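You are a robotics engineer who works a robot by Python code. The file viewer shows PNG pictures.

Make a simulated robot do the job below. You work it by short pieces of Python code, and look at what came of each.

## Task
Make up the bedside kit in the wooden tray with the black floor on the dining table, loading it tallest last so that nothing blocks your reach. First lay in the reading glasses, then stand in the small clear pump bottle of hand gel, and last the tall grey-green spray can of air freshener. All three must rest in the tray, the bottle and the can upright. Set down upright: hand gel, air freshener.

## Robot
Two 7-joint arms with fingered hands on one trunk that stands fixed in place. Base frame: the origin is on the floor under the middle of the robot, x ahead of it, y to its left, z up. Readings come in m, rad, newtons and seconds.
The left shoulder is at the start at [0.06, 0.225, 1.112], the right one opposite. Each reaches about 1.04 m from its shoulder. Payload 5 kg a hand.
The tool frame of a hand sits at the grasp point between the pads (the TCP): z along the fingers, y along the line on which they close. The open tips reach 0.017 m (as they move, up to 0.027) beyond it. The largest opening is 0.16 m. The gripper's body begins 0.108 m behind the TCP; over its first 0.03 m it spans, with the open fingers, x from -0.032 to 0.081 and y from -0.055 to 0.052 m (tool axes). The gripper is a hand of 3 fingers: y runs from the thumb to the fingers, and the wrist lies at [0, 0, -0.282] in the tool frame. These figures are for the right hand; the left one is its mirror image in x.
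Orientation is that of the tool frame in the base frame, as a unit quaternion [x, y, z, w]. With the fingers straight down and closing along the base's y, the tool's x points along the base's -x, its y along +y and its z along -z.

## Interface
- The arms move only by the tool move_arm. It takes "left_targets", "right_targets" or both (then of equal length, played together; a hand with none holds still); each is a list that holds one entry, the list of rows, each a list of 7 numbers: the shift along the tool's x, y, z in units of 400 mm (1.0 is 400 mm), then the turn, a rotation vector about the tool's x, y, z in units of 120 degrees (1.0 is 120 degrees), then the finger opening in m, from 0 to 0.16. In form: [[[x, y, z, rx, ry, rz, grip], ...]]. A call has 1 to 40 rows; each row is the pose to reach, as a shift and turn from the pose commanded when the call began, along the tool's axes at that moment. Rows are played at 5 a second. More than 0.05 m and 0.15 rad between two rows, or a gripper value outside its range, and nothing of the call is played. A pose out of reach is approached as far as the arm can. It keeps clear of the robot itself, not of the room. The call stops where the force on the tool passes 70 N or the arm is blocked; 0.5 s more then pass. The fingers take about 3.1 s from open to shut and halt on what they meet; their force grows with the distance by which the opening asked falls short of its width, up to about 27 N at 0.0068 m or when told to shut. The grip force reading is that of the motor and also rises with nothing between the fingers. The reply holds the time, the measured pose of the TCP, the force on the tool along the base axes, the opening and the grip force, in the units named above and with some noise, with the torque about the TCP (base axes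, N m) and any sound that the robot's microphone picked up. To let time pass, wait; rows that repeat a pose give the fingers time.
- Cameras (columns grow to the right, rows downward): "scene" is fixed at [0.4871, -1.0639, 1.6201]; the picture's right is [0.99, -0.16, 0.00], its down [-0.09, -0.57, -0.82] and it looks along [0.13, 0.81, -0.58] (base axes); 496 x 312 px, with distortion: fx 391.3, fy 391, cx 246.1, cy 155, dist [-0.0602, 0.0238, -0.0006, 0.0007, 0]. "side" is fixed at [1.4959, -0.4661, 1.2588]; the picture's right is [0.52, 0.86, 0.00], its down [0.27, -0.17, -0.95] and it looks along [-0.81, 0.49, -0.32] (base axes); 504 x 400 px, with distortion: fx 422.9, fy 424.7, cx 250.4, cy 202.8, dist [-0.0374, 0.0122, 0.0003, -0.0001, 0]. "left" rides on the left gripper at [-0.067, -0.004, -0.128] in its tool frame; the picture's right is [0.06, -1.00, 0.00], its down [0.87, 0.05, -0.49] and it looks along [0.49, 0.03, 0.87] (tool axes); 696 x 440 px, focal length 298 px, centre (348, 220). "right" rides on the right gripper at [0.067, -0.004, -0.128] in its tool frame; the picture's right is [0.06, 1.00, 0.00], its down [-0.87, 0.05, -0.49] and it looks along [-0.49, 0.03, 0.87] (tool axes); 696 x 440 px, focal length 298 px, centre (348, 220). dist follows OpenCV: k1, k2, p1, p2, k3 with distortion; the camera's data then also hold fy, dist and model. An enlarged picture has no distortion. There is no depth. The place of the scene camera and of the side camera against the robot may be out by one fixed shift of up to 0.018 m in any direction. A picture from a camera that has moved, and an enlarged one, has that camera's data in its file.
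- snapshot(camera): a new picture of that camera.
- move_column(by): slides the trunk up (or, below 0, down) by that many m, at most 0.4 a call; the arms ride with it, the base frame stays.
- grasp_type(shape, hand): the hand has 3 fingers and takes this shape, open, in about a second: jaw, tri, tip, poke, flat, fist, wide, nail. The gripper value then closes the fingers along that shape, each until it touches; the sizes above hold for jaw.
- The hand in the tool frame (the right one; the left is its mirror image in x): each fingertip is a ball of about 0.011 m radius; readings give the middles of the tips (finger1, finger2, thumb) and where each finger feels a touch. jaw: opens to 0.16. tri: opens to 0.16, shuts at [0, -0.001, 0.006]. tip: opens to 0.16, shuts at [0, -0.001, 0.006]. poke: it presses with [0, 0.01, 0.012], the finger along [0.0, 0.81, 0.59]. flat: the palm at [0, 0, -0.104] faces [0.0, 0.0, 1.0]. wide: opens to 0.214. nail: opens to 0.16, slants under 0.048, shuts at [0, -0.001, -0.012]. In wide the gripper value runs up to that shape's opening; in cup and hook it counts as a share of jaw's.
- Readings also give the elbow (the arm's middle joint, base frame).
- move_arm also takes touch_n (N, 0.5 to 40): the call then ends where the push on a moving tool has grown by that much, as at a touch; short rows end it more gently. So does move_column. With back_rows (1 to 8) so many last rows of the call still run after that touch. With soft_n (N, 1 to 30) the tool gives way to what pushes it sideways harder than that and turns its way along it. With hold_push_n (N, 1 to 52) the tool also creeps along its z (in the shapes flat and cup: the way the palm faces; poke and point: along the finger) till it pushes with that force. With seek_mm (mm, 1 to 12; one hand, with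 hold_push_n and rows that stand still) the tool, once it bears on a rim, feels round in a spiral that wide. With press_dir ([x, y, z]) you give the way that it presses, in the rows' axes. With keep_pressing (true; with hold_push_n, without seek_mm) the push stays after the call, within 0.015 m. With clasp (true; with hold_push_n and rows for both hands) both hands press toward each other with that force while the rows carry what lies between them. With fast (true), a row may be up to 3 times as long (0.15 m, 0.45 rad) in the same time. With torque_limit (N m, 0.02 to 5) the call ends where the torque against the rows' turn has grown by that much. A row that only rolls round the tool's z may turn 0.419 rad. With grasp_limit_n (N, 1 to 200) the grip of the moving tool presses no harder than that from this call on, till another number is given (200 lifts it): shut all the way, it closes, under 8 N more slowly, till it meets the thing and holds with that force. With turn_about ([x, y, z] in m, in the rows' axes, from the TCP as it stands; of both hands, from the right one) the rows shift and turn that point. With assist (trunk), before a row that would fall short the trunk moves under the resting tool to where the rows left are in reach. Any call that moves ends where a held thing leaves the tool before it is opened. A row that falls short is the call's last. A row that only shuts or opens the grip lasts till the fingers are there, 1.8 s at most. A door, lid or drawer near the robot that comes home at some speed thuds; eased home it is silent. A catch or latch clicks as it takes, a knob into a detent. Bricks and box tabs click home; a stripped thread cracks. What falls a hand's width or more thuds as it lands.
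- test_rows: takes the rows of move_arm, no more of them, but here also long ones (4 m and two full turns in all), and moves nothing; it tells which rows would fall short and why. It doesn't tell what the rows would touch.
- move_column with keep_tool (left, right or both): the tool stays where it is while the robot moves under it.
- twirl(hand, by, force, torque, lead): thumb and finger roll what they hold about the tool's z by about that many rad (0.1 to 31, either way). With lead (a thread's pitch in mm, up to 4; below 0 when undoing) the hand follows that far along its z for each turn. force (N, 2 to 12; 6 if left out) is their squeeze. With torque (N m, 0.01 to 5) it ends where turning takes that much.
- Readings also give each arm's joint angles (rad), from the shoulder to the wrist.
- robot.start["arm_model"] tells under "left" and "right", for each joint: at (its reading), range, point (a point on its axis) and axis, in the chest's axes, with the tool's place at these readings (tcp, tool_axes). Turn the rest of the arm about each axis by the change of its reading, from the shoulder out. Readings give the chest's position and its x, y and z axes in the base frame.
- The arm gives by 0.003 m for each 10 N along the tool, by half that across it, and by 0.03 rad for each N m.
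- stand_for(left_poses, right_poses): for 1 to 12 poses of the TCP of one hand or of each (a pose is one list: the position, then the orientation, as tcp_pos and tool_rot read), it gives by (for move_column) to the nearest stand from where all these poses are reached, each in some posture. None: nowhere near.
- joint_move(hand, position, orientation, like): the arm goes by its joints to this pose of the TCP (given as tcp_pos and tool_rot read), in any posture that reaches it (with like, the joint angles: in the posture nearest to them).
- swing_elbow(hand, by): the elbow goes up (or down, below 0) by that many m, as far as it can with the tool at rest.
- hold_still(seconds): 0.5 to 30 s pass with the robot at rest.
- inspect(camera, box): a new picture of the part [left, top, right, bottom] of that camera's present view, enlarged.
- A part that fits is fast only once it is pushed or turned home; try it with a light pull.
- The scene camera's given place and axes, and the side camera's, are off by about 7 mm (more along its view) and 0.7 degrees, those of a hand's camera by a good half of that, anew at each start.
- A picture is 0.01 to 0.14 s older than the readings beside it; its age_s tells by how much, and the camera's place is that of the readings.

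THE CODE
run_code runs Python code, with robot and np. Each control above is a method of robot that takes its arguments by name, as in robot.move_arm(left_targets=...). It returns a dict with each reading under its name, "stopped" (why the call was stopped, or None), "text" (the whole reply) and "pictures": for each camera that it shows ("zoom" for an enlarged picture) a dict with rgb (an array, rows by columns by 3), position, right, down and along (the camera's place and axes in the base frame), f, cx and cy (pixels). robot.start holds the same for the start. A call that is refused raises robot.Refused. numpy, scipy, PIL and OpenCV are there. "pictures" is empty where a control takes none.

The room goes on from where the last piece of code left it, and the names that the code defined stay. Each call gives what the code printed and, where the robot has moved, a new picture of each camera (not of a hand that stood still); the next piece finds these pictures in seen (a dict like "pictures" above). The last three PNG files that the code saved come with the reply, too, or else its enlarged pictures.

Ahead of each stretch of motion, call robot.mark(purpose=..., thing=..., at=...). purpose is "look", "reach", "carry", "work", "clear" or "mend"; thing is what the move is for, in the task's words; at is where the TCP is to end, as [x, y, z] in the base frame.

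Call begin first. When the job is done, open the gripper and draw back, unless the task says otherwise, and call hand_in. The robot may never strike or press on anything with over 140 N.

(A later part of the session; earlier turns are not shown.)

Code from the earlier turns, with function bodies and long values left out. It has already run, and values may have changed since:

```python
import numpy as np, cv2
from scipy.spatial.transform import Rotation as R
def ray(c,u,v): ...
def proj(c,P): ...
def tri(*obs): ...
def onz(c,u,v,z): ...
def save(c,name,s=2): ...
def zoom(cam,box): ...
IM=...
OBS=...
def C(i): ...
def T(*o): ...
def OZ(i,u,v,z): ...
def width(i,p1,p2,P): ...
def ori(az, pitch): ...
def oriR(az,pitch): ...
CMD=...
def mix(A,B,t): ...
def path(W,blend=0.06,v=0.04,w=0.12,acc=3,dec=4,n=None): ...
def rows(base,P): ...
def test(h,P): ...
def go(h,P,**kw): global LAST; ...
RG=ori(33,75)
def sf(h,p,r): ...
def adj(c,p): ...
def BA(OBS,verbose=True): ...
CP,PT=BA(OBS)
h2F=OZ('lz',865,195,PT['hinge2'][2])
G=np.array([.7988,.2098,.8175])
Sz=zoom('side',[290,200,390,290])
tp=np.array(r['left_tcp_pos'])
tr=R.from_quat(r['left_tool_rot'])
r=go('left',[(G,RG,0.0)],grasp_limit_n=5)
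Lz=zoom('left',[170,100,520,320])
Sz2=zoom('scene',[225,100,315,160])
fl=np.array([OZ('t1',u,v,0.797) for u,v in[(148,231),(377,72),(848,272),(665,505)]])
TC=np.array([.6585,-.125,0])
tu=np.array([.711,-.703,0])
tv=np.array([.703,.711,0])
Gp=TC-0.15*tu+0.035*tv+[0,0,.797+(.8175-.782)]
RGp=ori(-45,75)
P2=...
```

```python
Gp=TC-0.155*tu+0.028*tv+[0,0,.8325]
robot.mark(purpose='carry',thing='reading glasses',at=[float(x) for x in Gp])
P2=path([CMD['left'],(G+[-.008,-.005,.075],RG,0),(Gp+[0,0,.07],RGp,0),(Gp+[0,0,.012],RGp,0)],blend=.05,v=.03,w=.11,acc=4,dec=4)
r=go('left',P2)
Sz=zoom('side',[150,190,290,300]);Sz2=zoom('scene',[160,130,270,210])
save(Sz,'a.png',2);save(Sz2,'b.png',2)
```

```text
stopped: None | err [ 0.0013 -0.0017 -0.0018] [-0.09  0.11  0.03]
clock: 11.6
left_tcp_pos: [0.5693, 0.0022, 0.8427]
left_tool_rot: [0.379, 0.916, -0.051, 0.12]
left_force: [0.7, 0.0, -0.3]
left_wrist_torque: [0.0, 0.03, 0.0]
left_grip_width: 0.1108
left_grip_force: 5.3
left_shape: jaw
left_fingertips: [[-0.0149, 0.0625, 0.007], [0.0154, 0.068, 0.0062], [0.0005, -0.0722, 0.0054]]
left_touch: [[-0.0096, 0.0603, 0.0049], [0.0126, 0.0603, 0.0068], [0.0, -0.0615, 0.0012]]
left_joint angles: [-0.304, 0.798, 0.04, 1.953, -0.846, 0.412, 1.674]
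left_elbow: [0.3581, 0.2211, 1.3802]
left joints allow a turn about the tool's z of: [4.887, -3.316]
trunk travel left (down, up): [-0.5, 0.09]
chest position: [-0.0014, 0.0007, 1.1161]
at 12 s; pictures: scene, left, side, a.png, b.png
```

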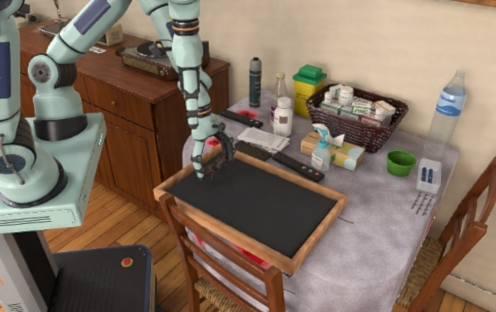

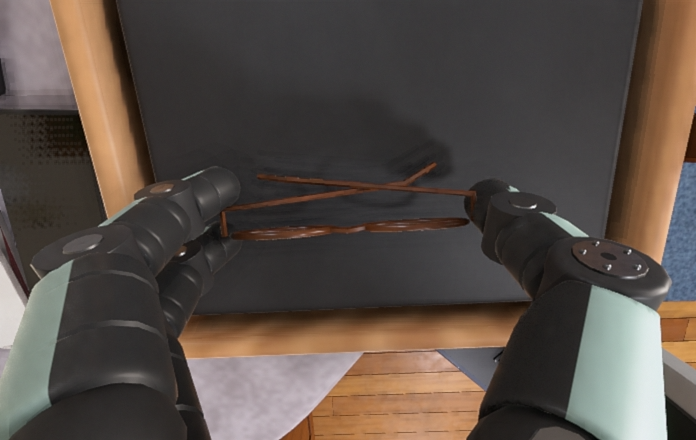

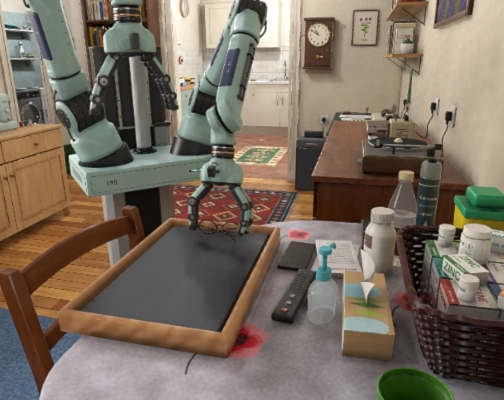

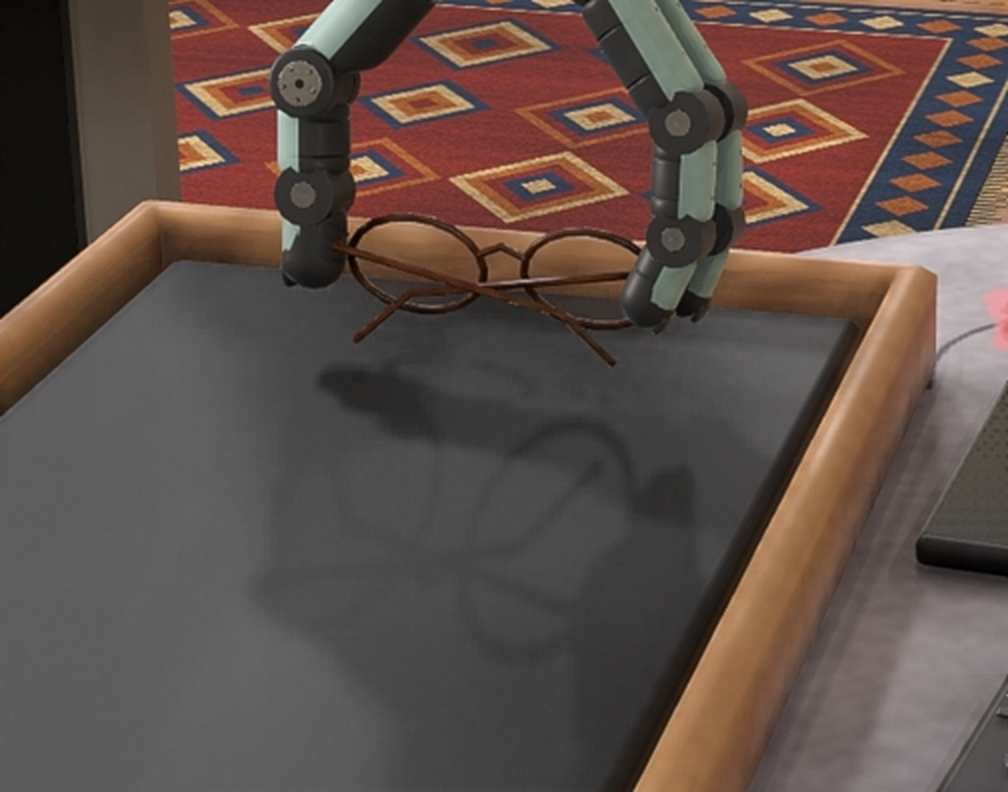

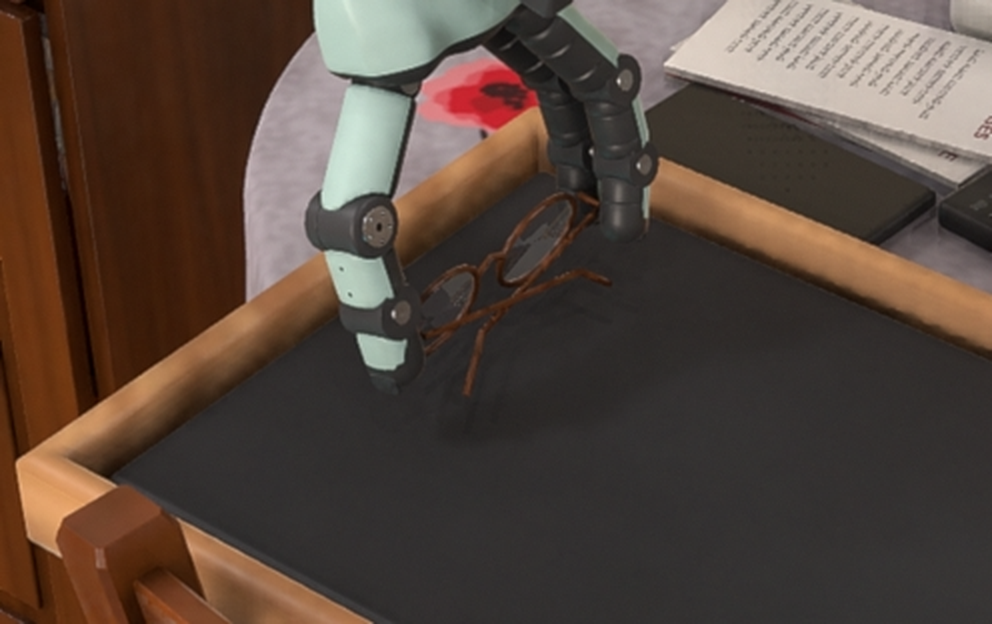

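```python
p0=CMD['left'][0]
P=[(p0-[0,0,d],RGp,0) for d in (.004,.008,.0105,.0125,.014,.0155,.017)]
r=go('left',P,touch_n=1.5)
Sz=zoom('side',[175,200,265,260]);Sz2=zoom('scene',[180,145,250,195])
save(Sz,'a.png',2);save(Sz2,'b.png',2)
```

```text
stopped: stopped in row 6 (left hand): the force on the tool changed by as much as was asked; the commanded pose now lies on the row's line, as far along as the tool got | err [ 0.0004 -0.0009  0.0053] [-0.05  0.22  0.02]
clock: 13.3
left_tcp_pos: [0.5684, 0.003, 0.8328]
left_tool_rot: [0.379, 0.916, -0.051, 0.119]
left_force: [0.5, -0.1, -0.2]
left_wrist_torque: [-0.03, 0.01, -0.04]
left_grip_width: 0.1104
left_grip_force: 5.0
left_shape: jaw
left_fingertips: [[-0.0149, 0.0625, 0.007], [0.0154, 0.068, 0.0062], [0.0005, -0.0722, 0.0054]]
left_touch: [[-0.01, 0.0601, 0.0052], [0.0135, 0.0601, 0.0077], [0.0, -0.062, 0.0015]]
left_joint angles: [-0.312, 0.815, 0.021, 1.955, -0.846, 0.384, 1.689]
left_elbow: [0.3608, 0.2143, 1.3772]
left joints allow a turn about the tool's z of: [4.887, -3.316]
trunk travel left (down, up): [-0.5, 0.09]
chest position: [-0.0013, 0.0007, 1.1161]
stopped in row 6 (left hand): the force on the tool changed by as much as was asked; the commanded pose now lies on the row's line, as far along as the tool got
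at 13 s; pictures: scene, right, left, side, a.png, b.png
```

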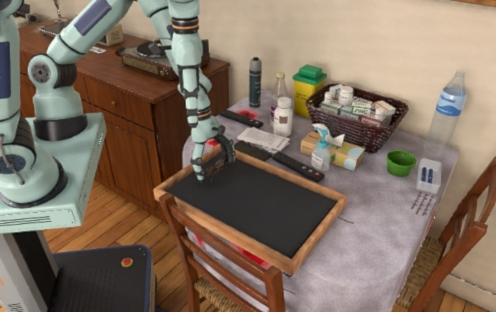

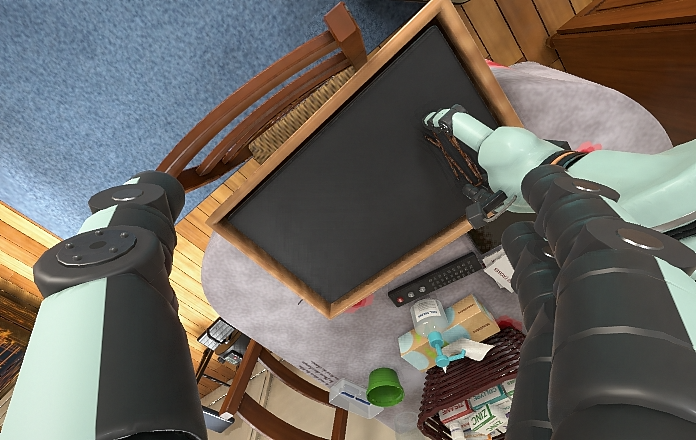

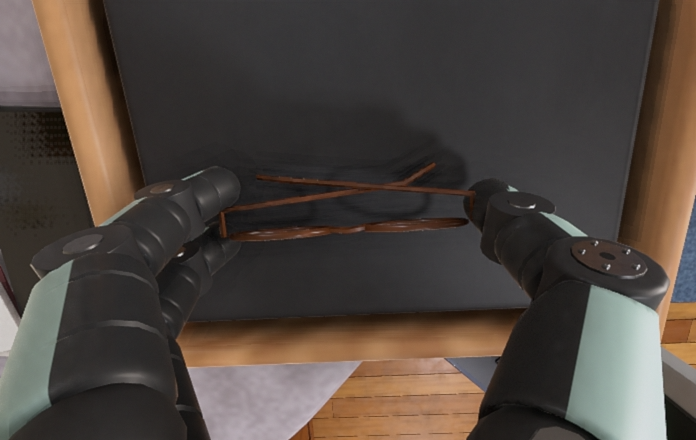

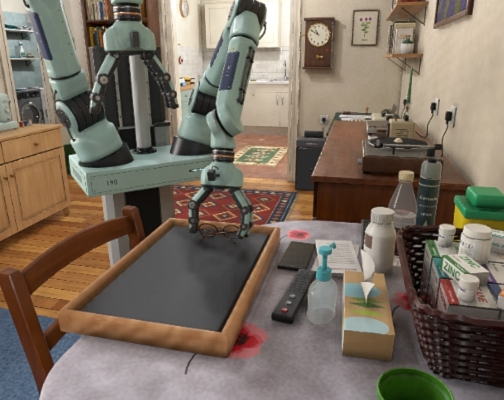

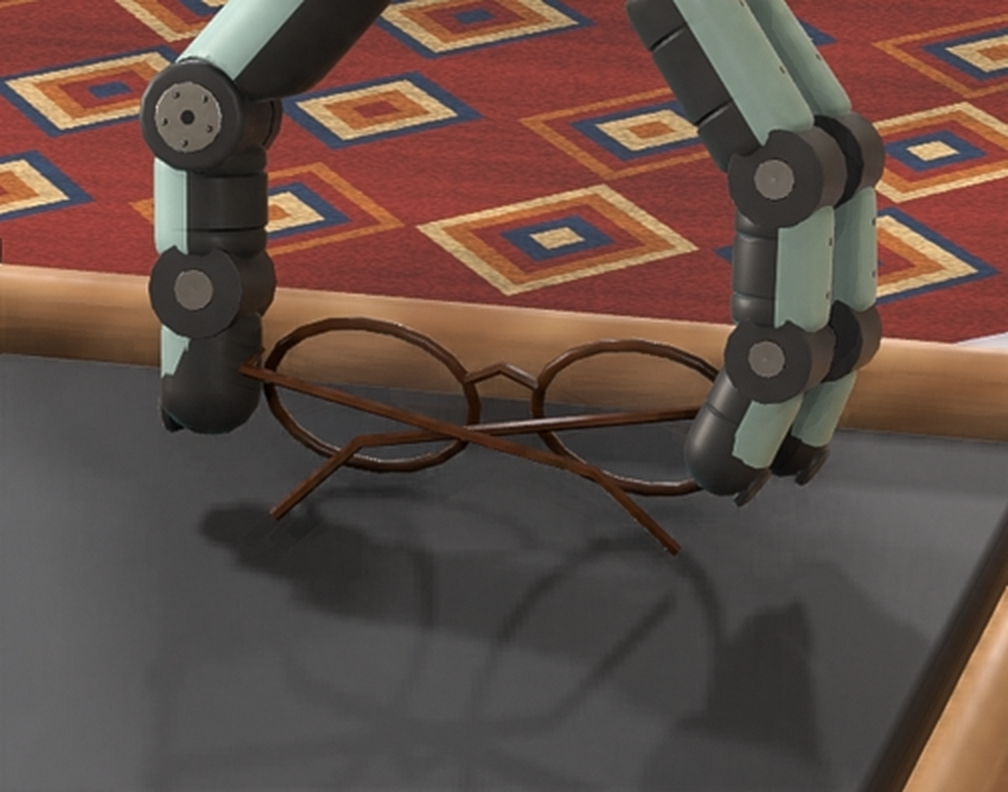

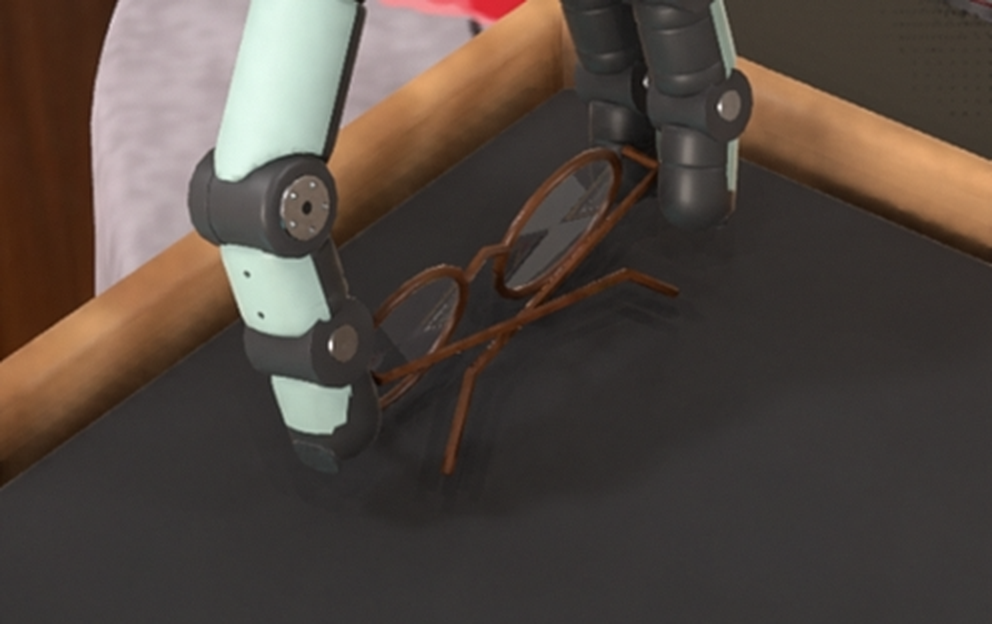

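```python
p0,r0,_=CMD['left']
r=go('left',[(p0-[0,0,.002],r0,0),(p0-[0,0,.0035],r0,0)])
p1=CMD['left'][0]
Wl=np.array([.64,.33,1.02])
robot.mark(purpose='clear',thing='reading glasses',at=[float(x) for x in Wl])
r=go('left',[(p1,r0,.145)])
Sz=zoom('side',[175,200,265,260]);save(Sz,'a.png',2)
P3=path([CMD['left'],(p1-RGp.apply([0,0,.12]),RGp,.145),(Wl,ori(12,48),.12)],blend=.06,v=.04,w=.12)
test('left',P3)
```

```text
stopped: None | err [0.001  0.0006 0.0001] [-0.04 -0.11  0.01]
clock: 14.0
left_tcp_pos: [0.5694, 0.0036, 0.8294]
left_tool_rot: [0.379, 0.916, -0.051, 0.12]
left_force: [-0.5, 0.6, 0.9]
left_wrist_torque: [-0.01, -0.05, 0.03]
left_grip_width: 0.1104
left_grip_force: 4.9
left_shape: jaw
left_fingertips: [[-0.0149, 0.0625, 0.007], [0.0154, 0.068, 0.0062], [0.0005, -0.0722, 0.0054]]
left_touch: [[-0.0102, 0.0604, 0.0047], [0.0127, 0.0601, 0.0073], [0.0003, -0.062, 0.0007]]
left_joint angles: [-0.312, 0.822, 0.017, 1.951, -0.846, 0.379, 1.693]
left_elbow: [0.3639, 0.2147, 1.3773]
left joints allow a turn about the tool's z of: [4.887, -3.316]
trunk travel left (down, up): [-0.5, 0.09]
chest position: [-0.0014, 0.0008, 1.1161]
stopped: None | err [-0.0002  0.0006 -0.0005] [-0.04 -0.11  0.01]
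clock: 15.7
left_tcp_pos: [0.5682, 0.0036, 0.8288]
left_tool_rot: [0.379, 0.916, -0.051, 0.12]
left_force: [-0.4, -0.4, 0.7]
left_mean force: [-0.02, 0.03, 0.44]
left_wrist_torque: [-0.02, 0.02, -0.01]
left_grip_width: 0.1451
left_grip_force: 0.0
left_shape: jaw
left_fingertips: [[-0.0145, 0.0833, 0.007], [0.0154, 0.0831, 0.0063], [0.0005, -0.0844, 0.0053]]
left_joint angles: [-0.312, 0.824, 0.016, 1.953, -0.846, 0.377, 1.693]
left_elbow: [0.3639, 0.2147, 1.3773]
left joints allow a turn about the tool's z of: [4.887, -3.316]
trunk travel left (down, up): [-0.5, 0.09]
chest position: [-0.0014, 0.0007, 1.1161]
16 rows: every row is in reach
left fingertips at the last pose, as now bent (base frame): [[0.638, 0.415, 1.025], [0.615, 0.41, 1.006], [0.661, 0.248, 1.016]]
at 16 s; pictures: scene, left, side, a.png
```

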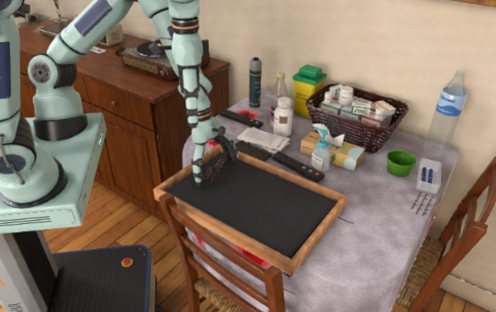

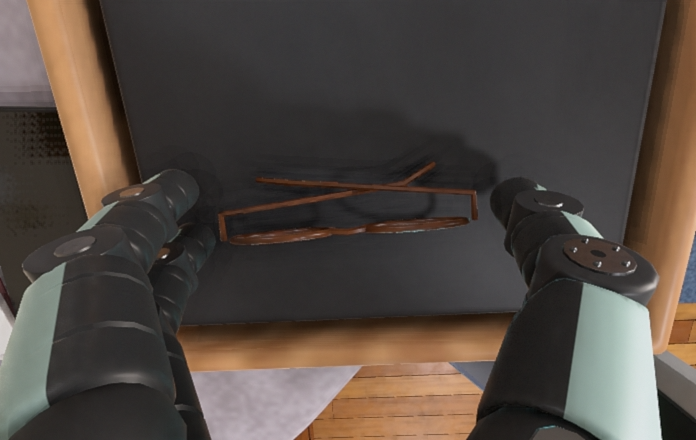

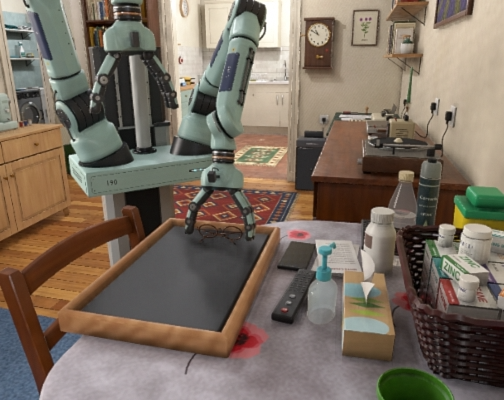

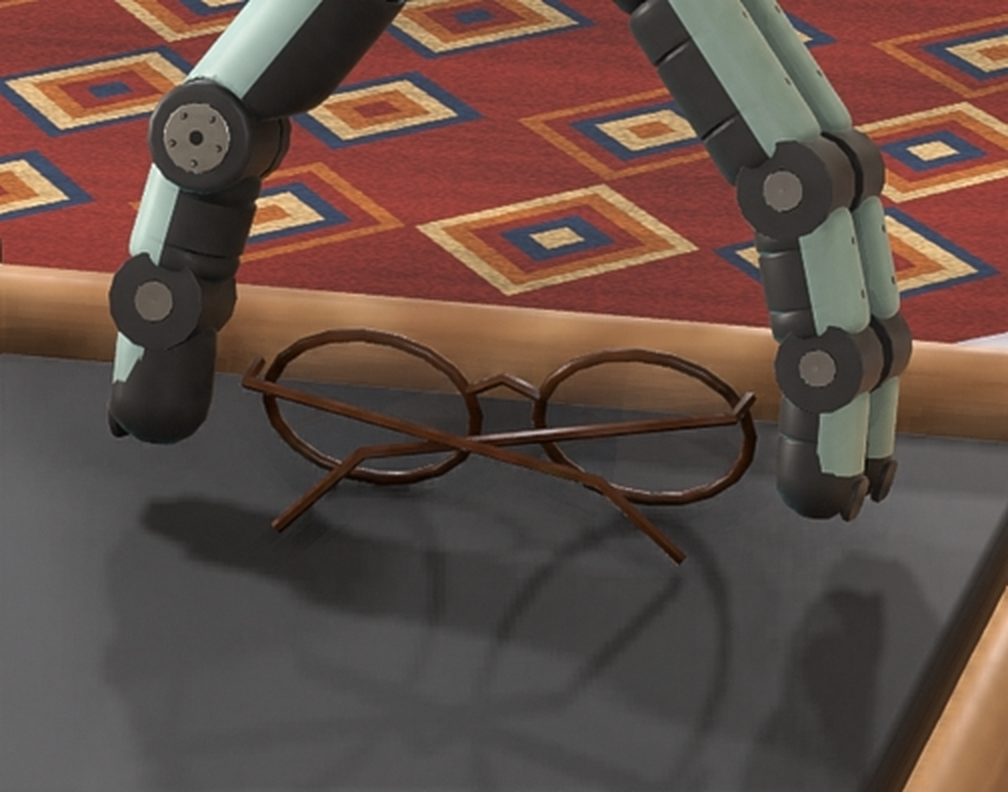

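```python
r=go('left',P3)
Lw=robot.snapshot(camera='left')['pictures']['left']
# refit the gel bottle's footprint with the adjusted cameras
pts=[]
for i,pp in {'b2':[(322,690),(350,724),(420,742),(480,732),(530,694),(548,655),(545,620),(500,605),(420,603),(350,637)],'b1':[(351,505),(380,548),(430,574),(480,582),(520,568),(530,545)],'b3':[(349,212),(370,175),(410,155),(460,153),(500,166)],'lp':[(578,101),(584,81),(602,70),(585,119),(598,128)]}.items():
    pts+=[OZ(i,u,v,0.7705)[:2] for u,v in pp]
pts=np.array(pts);print(cv2.fitEllipse((pts*1000).astype(np.float32)))
print('nozzle',T(('b1',407,127),('b2',535,62),('b3',624,452)),'collar',T(('b1',474,280),('b2',452,277),('b3',486,387)),PT['pump'])
```

```text
stopped: None | err [-0.0003 -0.001   0.0004] [-0.18 -0.21 -0.27]
clock: 19.8
left_tcp_pos: [0.6397, 0.329, 1.0204]
left_tool_rot: [-0.096, 0.928, 0.035, 0.358]
left_force: [0.2, -0.6, 0.3]
left_wrist_torque: [0.02, 0.0, 0.01]
left_grip_width: 0.1201
left_grip_force: 0.1
left_shape: jaw
left_fingertips: [[-0.0142, 0.0703, 0.0072], [0.015, 0.0693, 0.0075], [-0.0009, -0.0706, 0.0048]]
left_joint angles: [-0.92, 0.557, -1.223, 2.192, -0.963, -0.194, 2.738]
left_elbow: [0.2229, 0.1919, 1.479]
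left joints allow a turn about the tool's z of: [6.283, -2.618]
trunk travel left (down, up): [-0.5, 0.09]
chest position: [-0.0007, 0.0005, 1.115]
((947.8617553710938, 34.30345916748047), (51.79322814941406, 70.79460906982422), 23.37529182434082)
nozzle (array([0.9309, 0.0734, 0.914 ]), [0.0009, 0.0005, 0.0008]) collar (array([0.9473, 0.0351, 0.8745]), [0.0005, 0.0003, 0.0004]) [0.94698379 0.03514953 0.91804084]
at 20 s; pictures: scene, left, side
```

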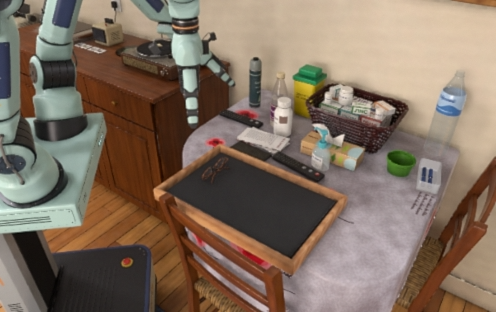

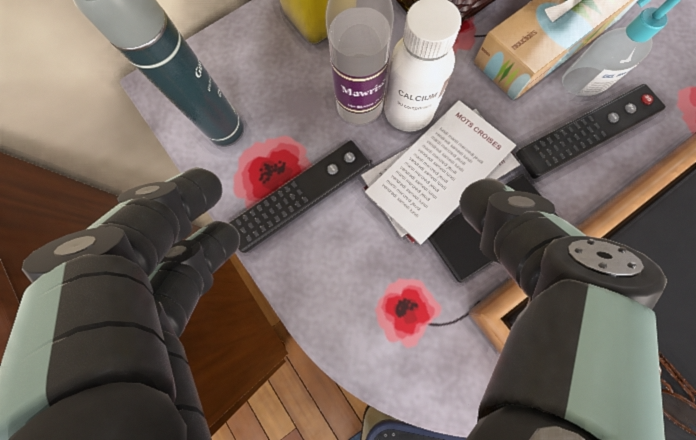

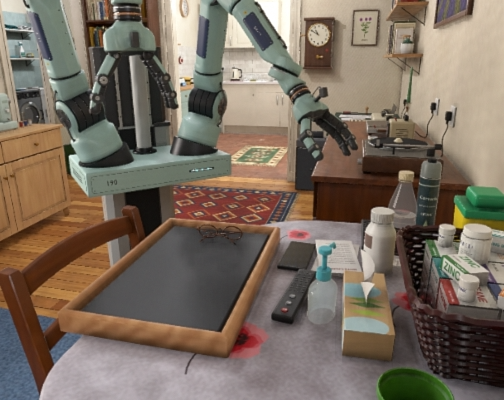

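```python
Bc=np.array([.9475,.035,0]);Rb=oriR(33,35)
Bp=Bc+[0,0,.819]-0.003*np.array([.839,.545,0])
preB=Bp-Rb.apply([0,0,.085])
P4=path([CMD['right'],(Bp-Rb.apply([0,0,.17]),Rb,.105),(preB,Rb,.10)],blend=.08,v=.04,w=.135)
tr_=robot.test_rows(right_targets=rows(CMD['right'],P4+[(Bp,Rb,.1)]));print(len(P4),tr_['text'])
for p,q,g in P4[::3]: print(p.round(3),(p+q.apply([0,0,-.282])).round(3),q.apply([1,0,0]).round(2))
if 'every row is in reach' in tr_['text']:
    robot.mark(purpose='reach',thing='hand gel',at=[float(x) for x in Bp])
    r=go('right',P4)
    Rp=robot.snapshot(camera='right')['pictures']['right']
    Sz=zoom('side',[190,150,400,340]);save(Sz,'a.png',2);save(Rp,'b.png',1.5)
```

```text
25 every row is in reach
right fingertips at the last pose, as now bent (base frame): [[1.008, -0.035, 0.831], [0.993, -0.045, 0.806], [0.9, 0.112, 0.819]]
[ 0.503 -0.174  1.158] [ 0.504 -0.176  1.44 ] [-1.    0.01  0.  ]
[ 0.542 -0.158  1.129] [ 0.549 -0.202  1.407] [-0.96  0.28  0.07]
[ 0.591 -0.138  1.092] [ 0.588 -0.232  1.358] [-0.8   0.57  0.19]
[ 0.64  -0.118  1.056] [ 0.611 -0.254  1.301] [-0.55  0.76  0.35]
[ 0.689 -0.098  1.019] [ 0.621 -0.259  1.241] [-0.25  0.82  0.52]
[ 0.738 -0.079  0.983] [ 0.623 -0.245  1.179] [0.05 0.75 0.66]
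[ 0.789 -0.058  0.946] [ 0.628 -0.21   1.121] [0.32 0.55 0.77]
[ 0.858 -0.023  0.891] [ 0.665 -0.149  1.053] [0.48 0.31 0.82]
[ 0.887 -0.005  0.868] [ 0.693 -0.13   1.03 ] [0.48 0.31 0.82]
stopped: None | err [ 0.0009 -0.0007  0.0024] [-0.15 -0.1   0.06]
clock: 26.1
right_tcp_pos: [0.8875, -0.0053, 0.8702]
right_tool_rot: [0.85, 0.253, 0.443, -0.13]
right_force: [0.5, 0.3, 0.3]
right_wrist_torque: [-0.05, 0.03, 0.0]
right_grip_width: 0.0999
right_grip_force: 0.0
right_shape: jaw
right_fingertips: [[0.0153, 0.0608, 0.0064], [-0.0145, 0.0597, 0.0074], [0.0, -0.0618, 0.0051]]
right_joint angles: [0.229, 1.22, 0.574, 1.314, 1.056, -0.215, -0.38]
right_elbow: [0.4455, -0.3273, 1.189]
right joints allow a turn about the tool's z of: [4.189, -6.283]
trunk travel left (down, up): [-0.5, 0.09]
chest position: [-0.0006, 0.0006, 1.115]
at 26 s; pictures: scene, right, side, a.png, b.png
```

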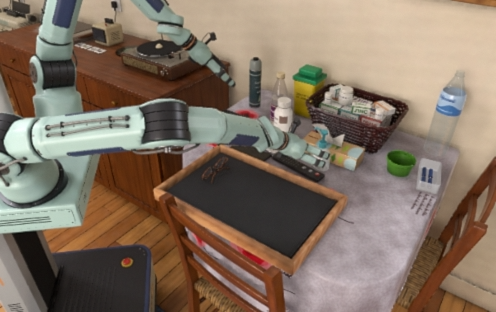

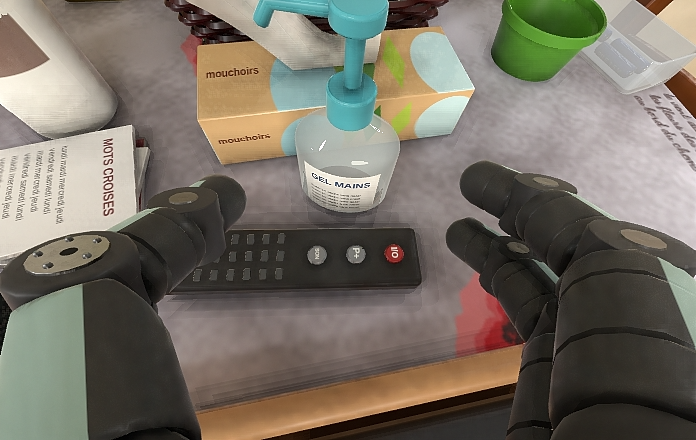

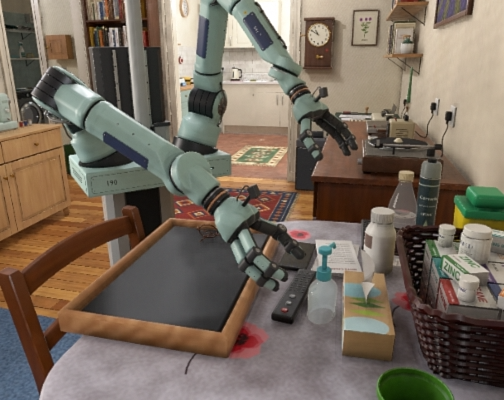

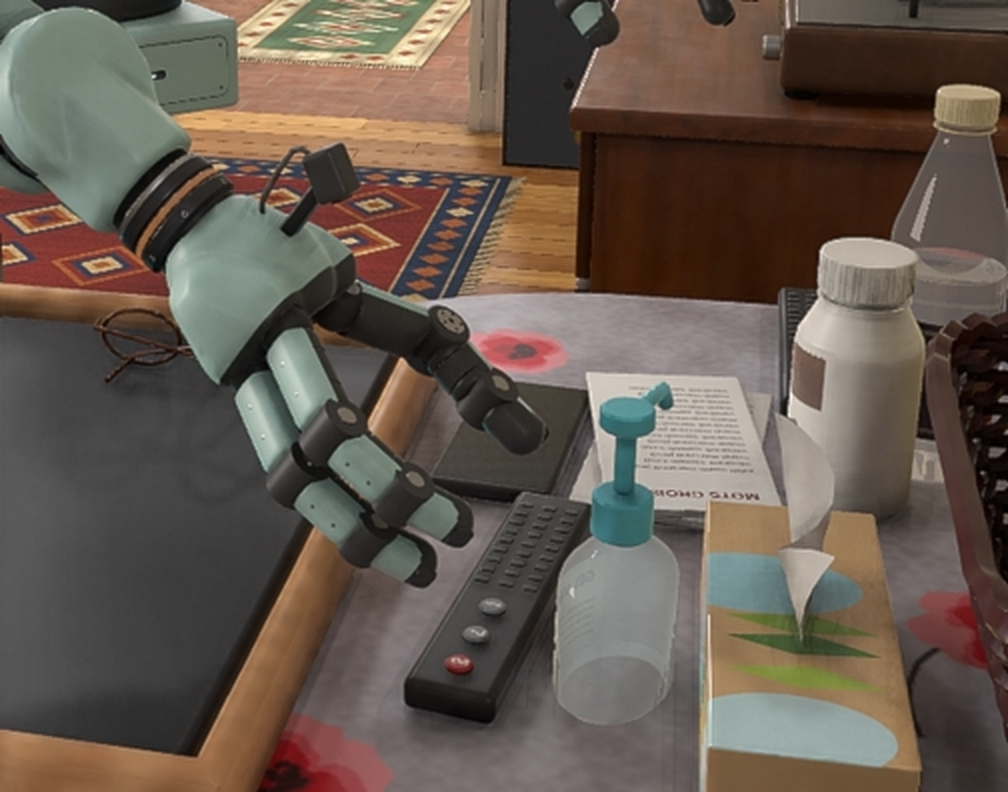

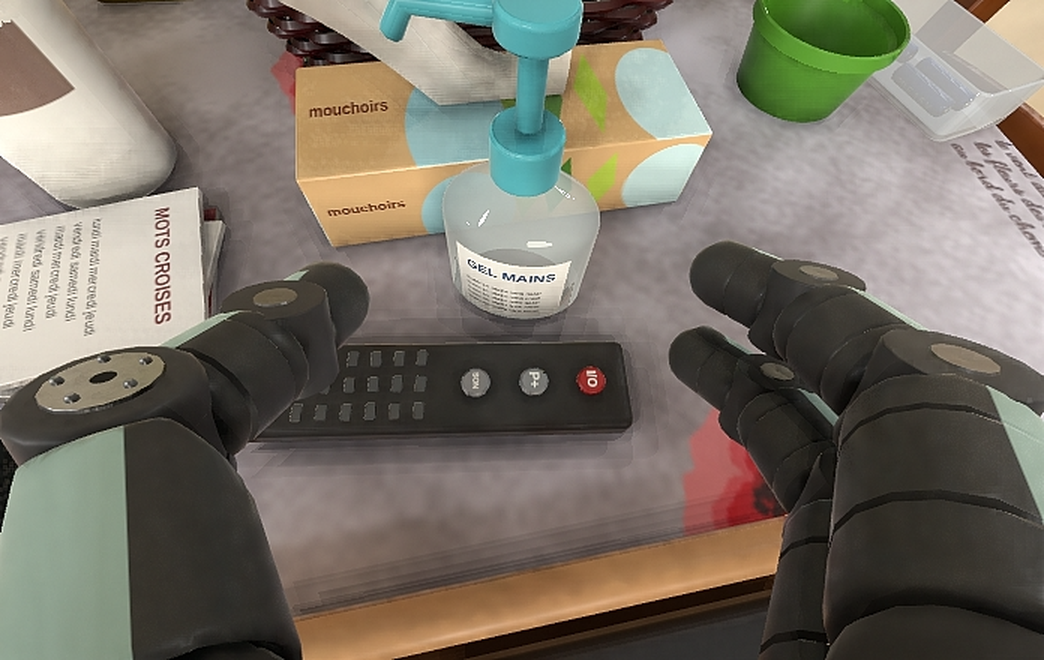

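```python
IM['rp']=(Rp,'right',1.5)
OBS['red'].append(('rp',591,380));OBS['P+'].append(('rp',534,381));OBS['son'].append(('rp',476,382))
OBS['box1'].append(('rp',297,181));OBS['box3'].append(('rp',713,131));OBS['box2'].append(('rp',297,67));OBS['box1b'].append(('rp',331,246))
OBS['collar']=[('b1',474,280),('b2',452,277),('b3',486,387),('rp',528,124)]
for n,p in [('red',(591,380)),('box1',(297,181)),('box3',(713,131))]: print(n,proj(C('rp'),PT[n])*1.5,p)
CP,PT=BA(OBS,False);print(CP.round(4));print({k:PT[k].round(4) for k in('collar','pump','box1','box1b','red','cantop')})
print(OZ('rp',443,212,.828),OZ('rp',600,218,.828))
```

```text
red [594.73382271 393.48480446] (591, 380)
box1 [303.65011375 194.74681   ] (297, 181)
box3 [713.74265942 147.14509732] (713, 131)
[[ 0.0047 -0.0011  0.0077  0.012   0.0019 -0.0069]
 [ 0.0043 -0.0002 -0.0072  0.0013  0.0007  0.0116]
 [ 0.0004 -0.0008 -0.0057 -0.0021  0.0022 -0.0007]
 [ 0.0004  0.0011  0.0046  0.0024 -0.0021  0.0002]]
{'collar': array([0.9489, 0.0363, 0.8784]), 'pump': array([0.9483, 0.0363, 0.9215]), 'box1': array([0.9036, 0.136 , 0.8253]), 'box1b': array([0.9039, 0.1365, 0.7729]), 'red': array([ 0.9149, -0.0316,  0.7917]), 'cantop': array([0.8   , 0.5464, 1.003 ])}
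[0.9294 0.0667 0.828 ] [0.9715 0.0064 0.828 ]
at 26 s; pictures: none, as the robot has not moved
```

```python
Bc=np.array([.9492,.0363,0])
Bp=Bc+[0,0,.8205]-0.003*np.array([.839,.545,0])
robot.mark(purpose='reach',thing='hand gel',at=[float(x) for x in Bp])
r=go('right',path([CMD['right'],(Bp,Rb,.097)],v=.022,acc=2,dec=3))
Sz=zoom('side',[250,225,390,335]);save(Sz,'a.png',2)
Sz2=zoom('scene',[270,115,370,185]);save(Sz2,'b.png',2)
```

```text
stopped: None | err [ 0.0001 -0.0025  0.0033] [-0.1  -0.09  0.2 ]
clock: 27.9
right_tcp_pos: [0.9468, 0.0322, 0.8238]
right_tool_rot: [0.85, 0.254, 0.443, -0.131]
right_force: [-0.4, 0.2, 0.2]
right_wrist_torque: [0.04, 0.03, -0.02]
right_grip_width: 0.0965
right_grip_force: 0.1
right_shape: jaw
right_fingertips: [[0.0145, 0.0594, 0.0072], [-0.0153, 0.0592, 0.0077], [-0.0002, -0.0608, 0.0052]]
right_joint angles: [-0.148, 1.403, -0.086, 0.866, 1.189, 0.227, -0.202]
right_elbow: [0.4604, -0.182, 1.1574]
right joints allow a turn about the tool's z of: [3.316, -4.538]
trunk travel left (down, up): [-0.5, 0.09]
chest position: [-0.0006, 0.0007, 1.115]
at 28 s; pictures: scene, right, side, a.png, b.png
```

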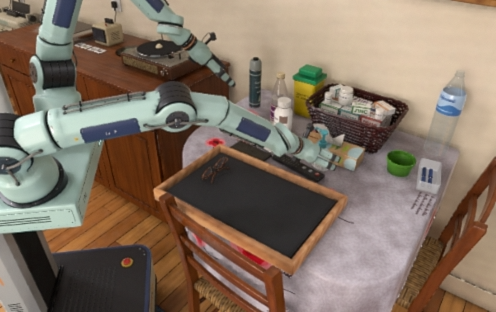

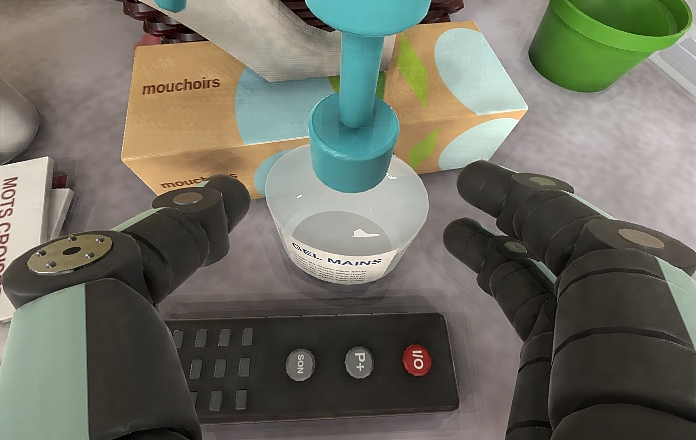

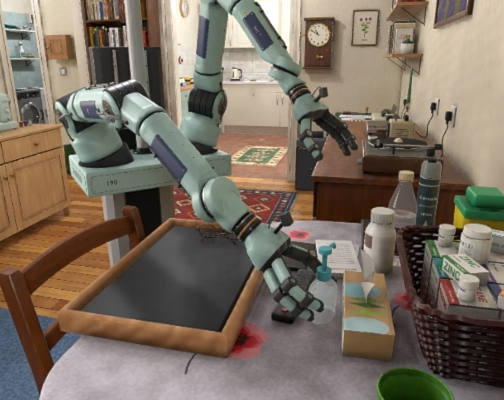

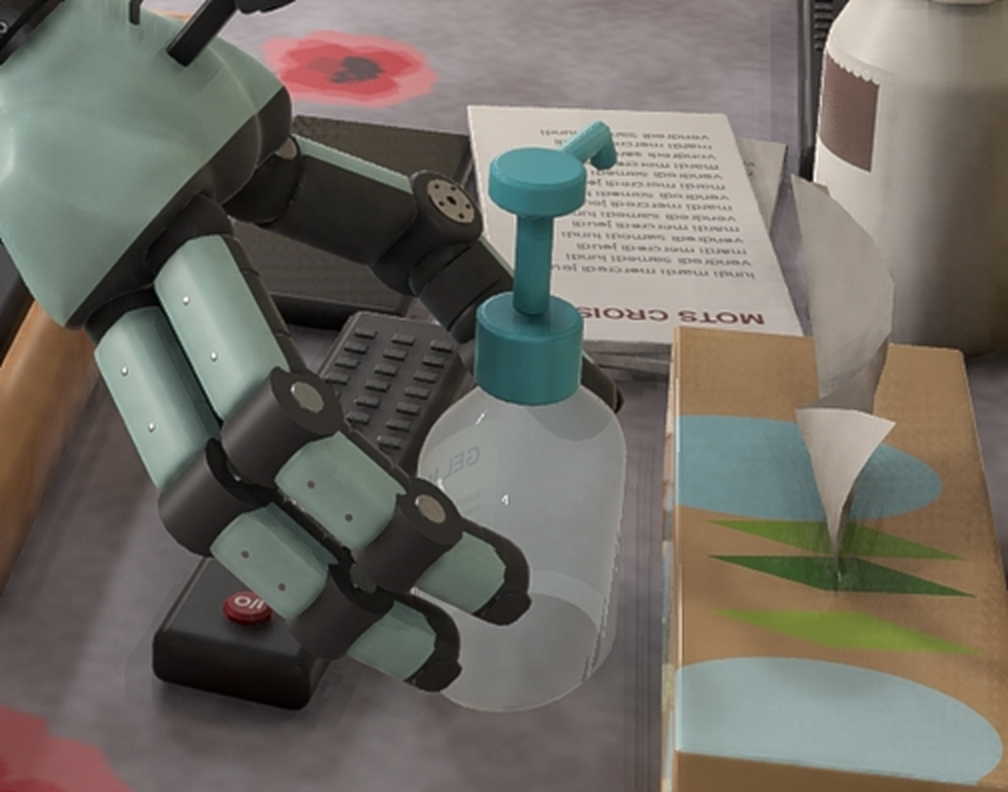

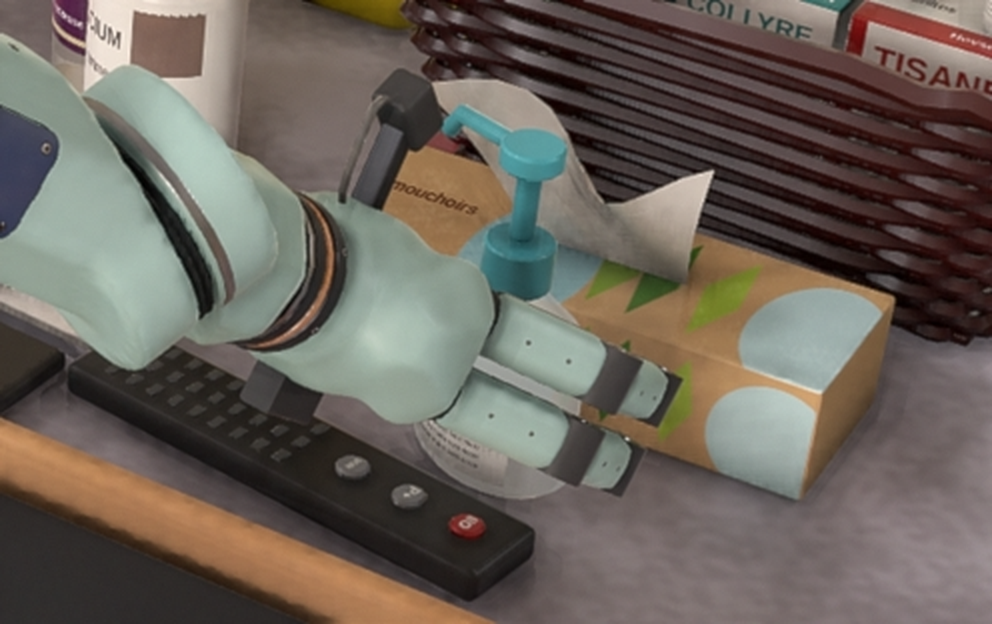

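```python
Bq=Bp+[0,.002,-.003]
r=go('right',[(Bq,Rb,.085),(Bq,Rb,0)],grasp_limit_n=14)
Sz=zoom('side',[250,225,390,335]);save(Sz,'a.png',2)
Rg=robot.snapshot(camera='right')['pictures']['right']
```

```text
stopped: None | err [ 0.0018 -0.0004  0.0026] [-0.15 -0.1   0.06]
clock: 29.8
right_tcp_pos: [0.9485, 0.0363, 0.8201]
right_tool_rot: [0.85, 0.253, 0.443, -0.13]
right_force: [-1.0, 0.3, 1.0]
right_wrist_torque: [0.0, 0.0, 0.03]
right_grip_width: 0.0661
right_grip_force: 14.3
right_shape: jaw
right_fingertips: [[0.0158, 0.0407, 0.0056], [-0.0152, 0.0442, 0.0059], [0.0002, -0.0474, 0.0053]]
right_touch: [[0.0129, 0.0324, 0.0026], [-0.0149, 0.0348, 0.0074], [-0.0005, -0.0372, 0.0047]]
right_joint angles: [-0.148, 1.412, -0.082, 0.857, 1.19, 0.223, -0.202]
right_elbow: [0.4598, -0.1795, 1.1554]
right joints allow a turn about the tool's z of: [3.316, -4.538]
trunk travel left (down, up): [-0.5, 0.09]
chest position: [-0.0005, 0.0006, 1.115]
at 30 s; pictures: scene, right, side, a.png
```

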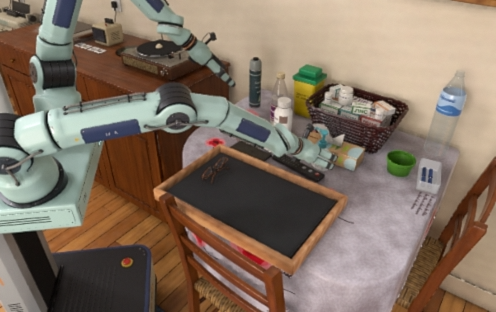

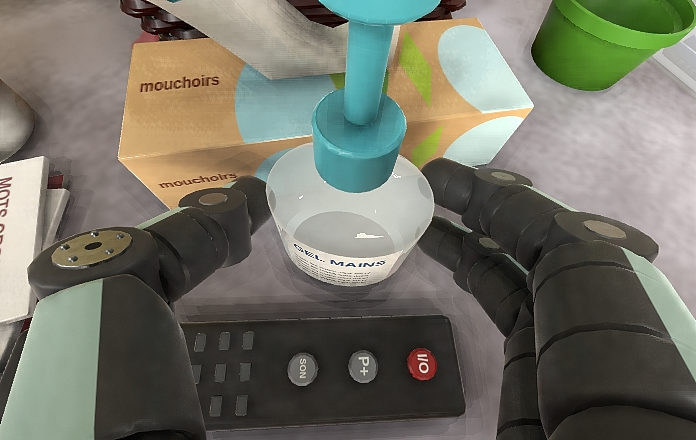

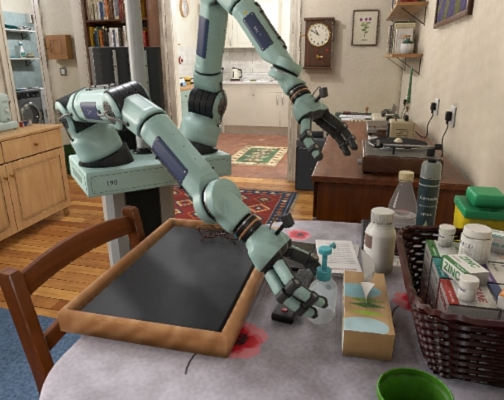

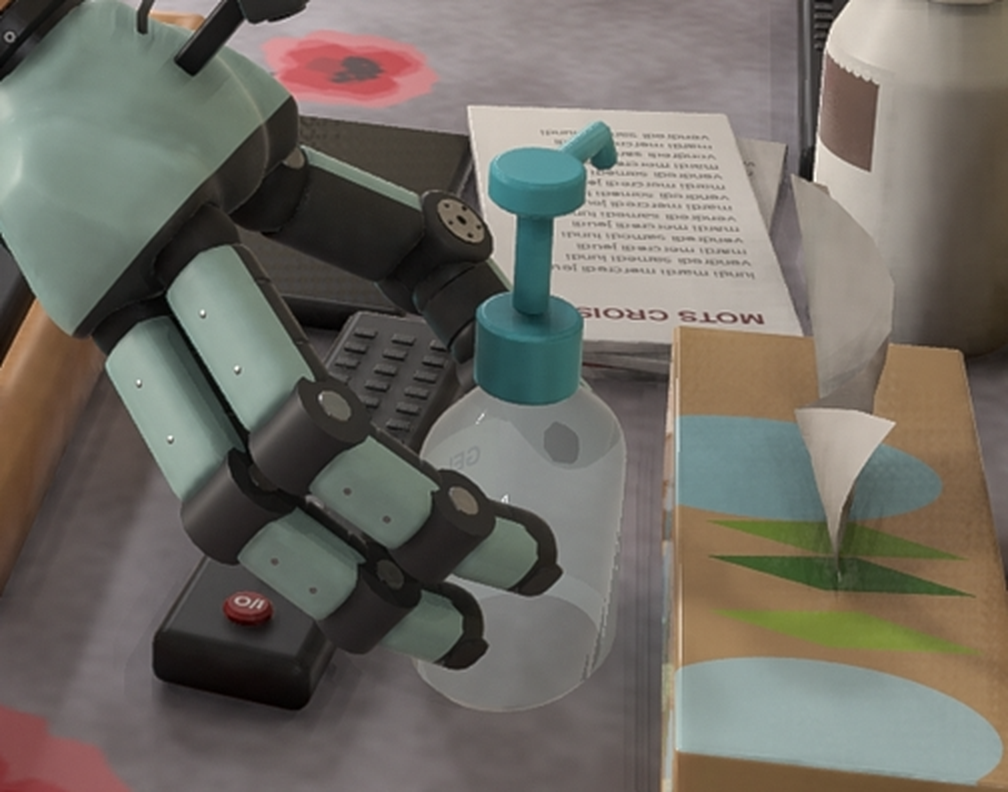

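```python
Bt=TC+0.14*tu+0.055*tv+[0,0,.8201+.0265];Rbt=oriR(10,35)
P5=path([CMD['right'],(Bq+[-.008,-.006,.10],Rb,0),(Bt+[0,0,.075],Rbt,0),(Bt+[0,0,.011],Rbt,0)],blend=.05,v=.03,w=.1,acc=4,dec=4)
tr_=robot.test_rows(right_targets=rows(CMD['right'],P5));print(len(P5),tr_['text'])
for p,q,g in P5: print(p.round(3),round((p-TC)@tv,3),round(p[2]-.05,3))
if 'every row is in reach' in tr_['text']:
    robot.mark(purpose='carry',thing='hand gel',at=[float(x) for x in Bt])
    r=go('right',P5)
    Sz=zoom('side',[130,210,270,330]);save(Sz,'a.png',2)
    Sz2=zoom('scene',[235,150,345,235]);save(Sz2,'b.png',2)
```

```text
18 every row is in reach
right fingertips at the last pose, as now bent (base frame): [[0.819, -0.222, 0.87], [0.802, -0.229, 0.845], [0.794, -0.138, 0.858]]
[0.947 0.037 0.819] 0.317 0.769
[0.946 0.036 0.828] 0.317 0.778
[0.944 0.035 0.847] 0.315 0.797
[0.942 0.033 0.873] 0.312 0.823
[0.936 0.026 0.899] 0.302 0.849
[0.923 0.007 0.915] 0.28 0.865
[ 0.908 -0.016  0.918] 0.253 0.868
[ 0.893 -0.039  0.919] 0.226 0.869
[ 0.877 -0.062  0.919] 0.199 0.869
[ 0.862 -0.085  0.92 ] 0.171 0.87
[ 0.847 -0.109  0.92 ] 0.144 0.87
[ 0.831 -0.132  0.921] 0.116 0.871
[ 0.816 -0.155  0.92 ] 0.089 0.87
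[ 0.802 -0.177  0.911] 0.064 0.861
[ 0.797 -0.184  0.887] 0.055 0.837
[ 0.797 -0.184  0.868] 0.055 0.818
[ 0.797 -0.184  0.859] 0.055 0.809
[ 0.797 -0.184  0.858] 0.055 0.808
stopped: None | err [ 0.0019 -0.0007  0.003 ] [-0.21 -0.   -0.15]
clock: 34.2
right_tcp_pos: [0.7986, -0.185, 0.8606]
right_tool_rot: [0.884, 0.077, 0.46, -0.038]
right_force: [0.9, 0.5, -2.9]
right_wrist_torque: [0.02, -0.04, 0.01]
right_grip_width: 0.0644
right_grip_force: 13.9
right_shape: jaw
right_fingertips: [[0.0144, 0.039, 0.0064], [-0.0147, 0.0426, 0.006], [-0.0002, -0.0456, 0.0044]]
right_touch: [[0.0132, 0.0313, 0.0026], [-0.0152, 0.0353, 0.007], [-0.0004, -0.038, 0.0056]]
right_joint angles: [0.623, 1.087, 0.773, 1.847, 0.679, -0.808, 0.36]
right_elbow: [0.3771, -0.4635, 1.1974]
right joints allow a turn about the tool's z of: [3.665, -6.283]
trunk travel left (down, up): [-0.5, 0.09]
chest position: [-0.0006, 0.001, 1.1135]
at 34 s; pictures: scene, right, side, a.png, b.png
```

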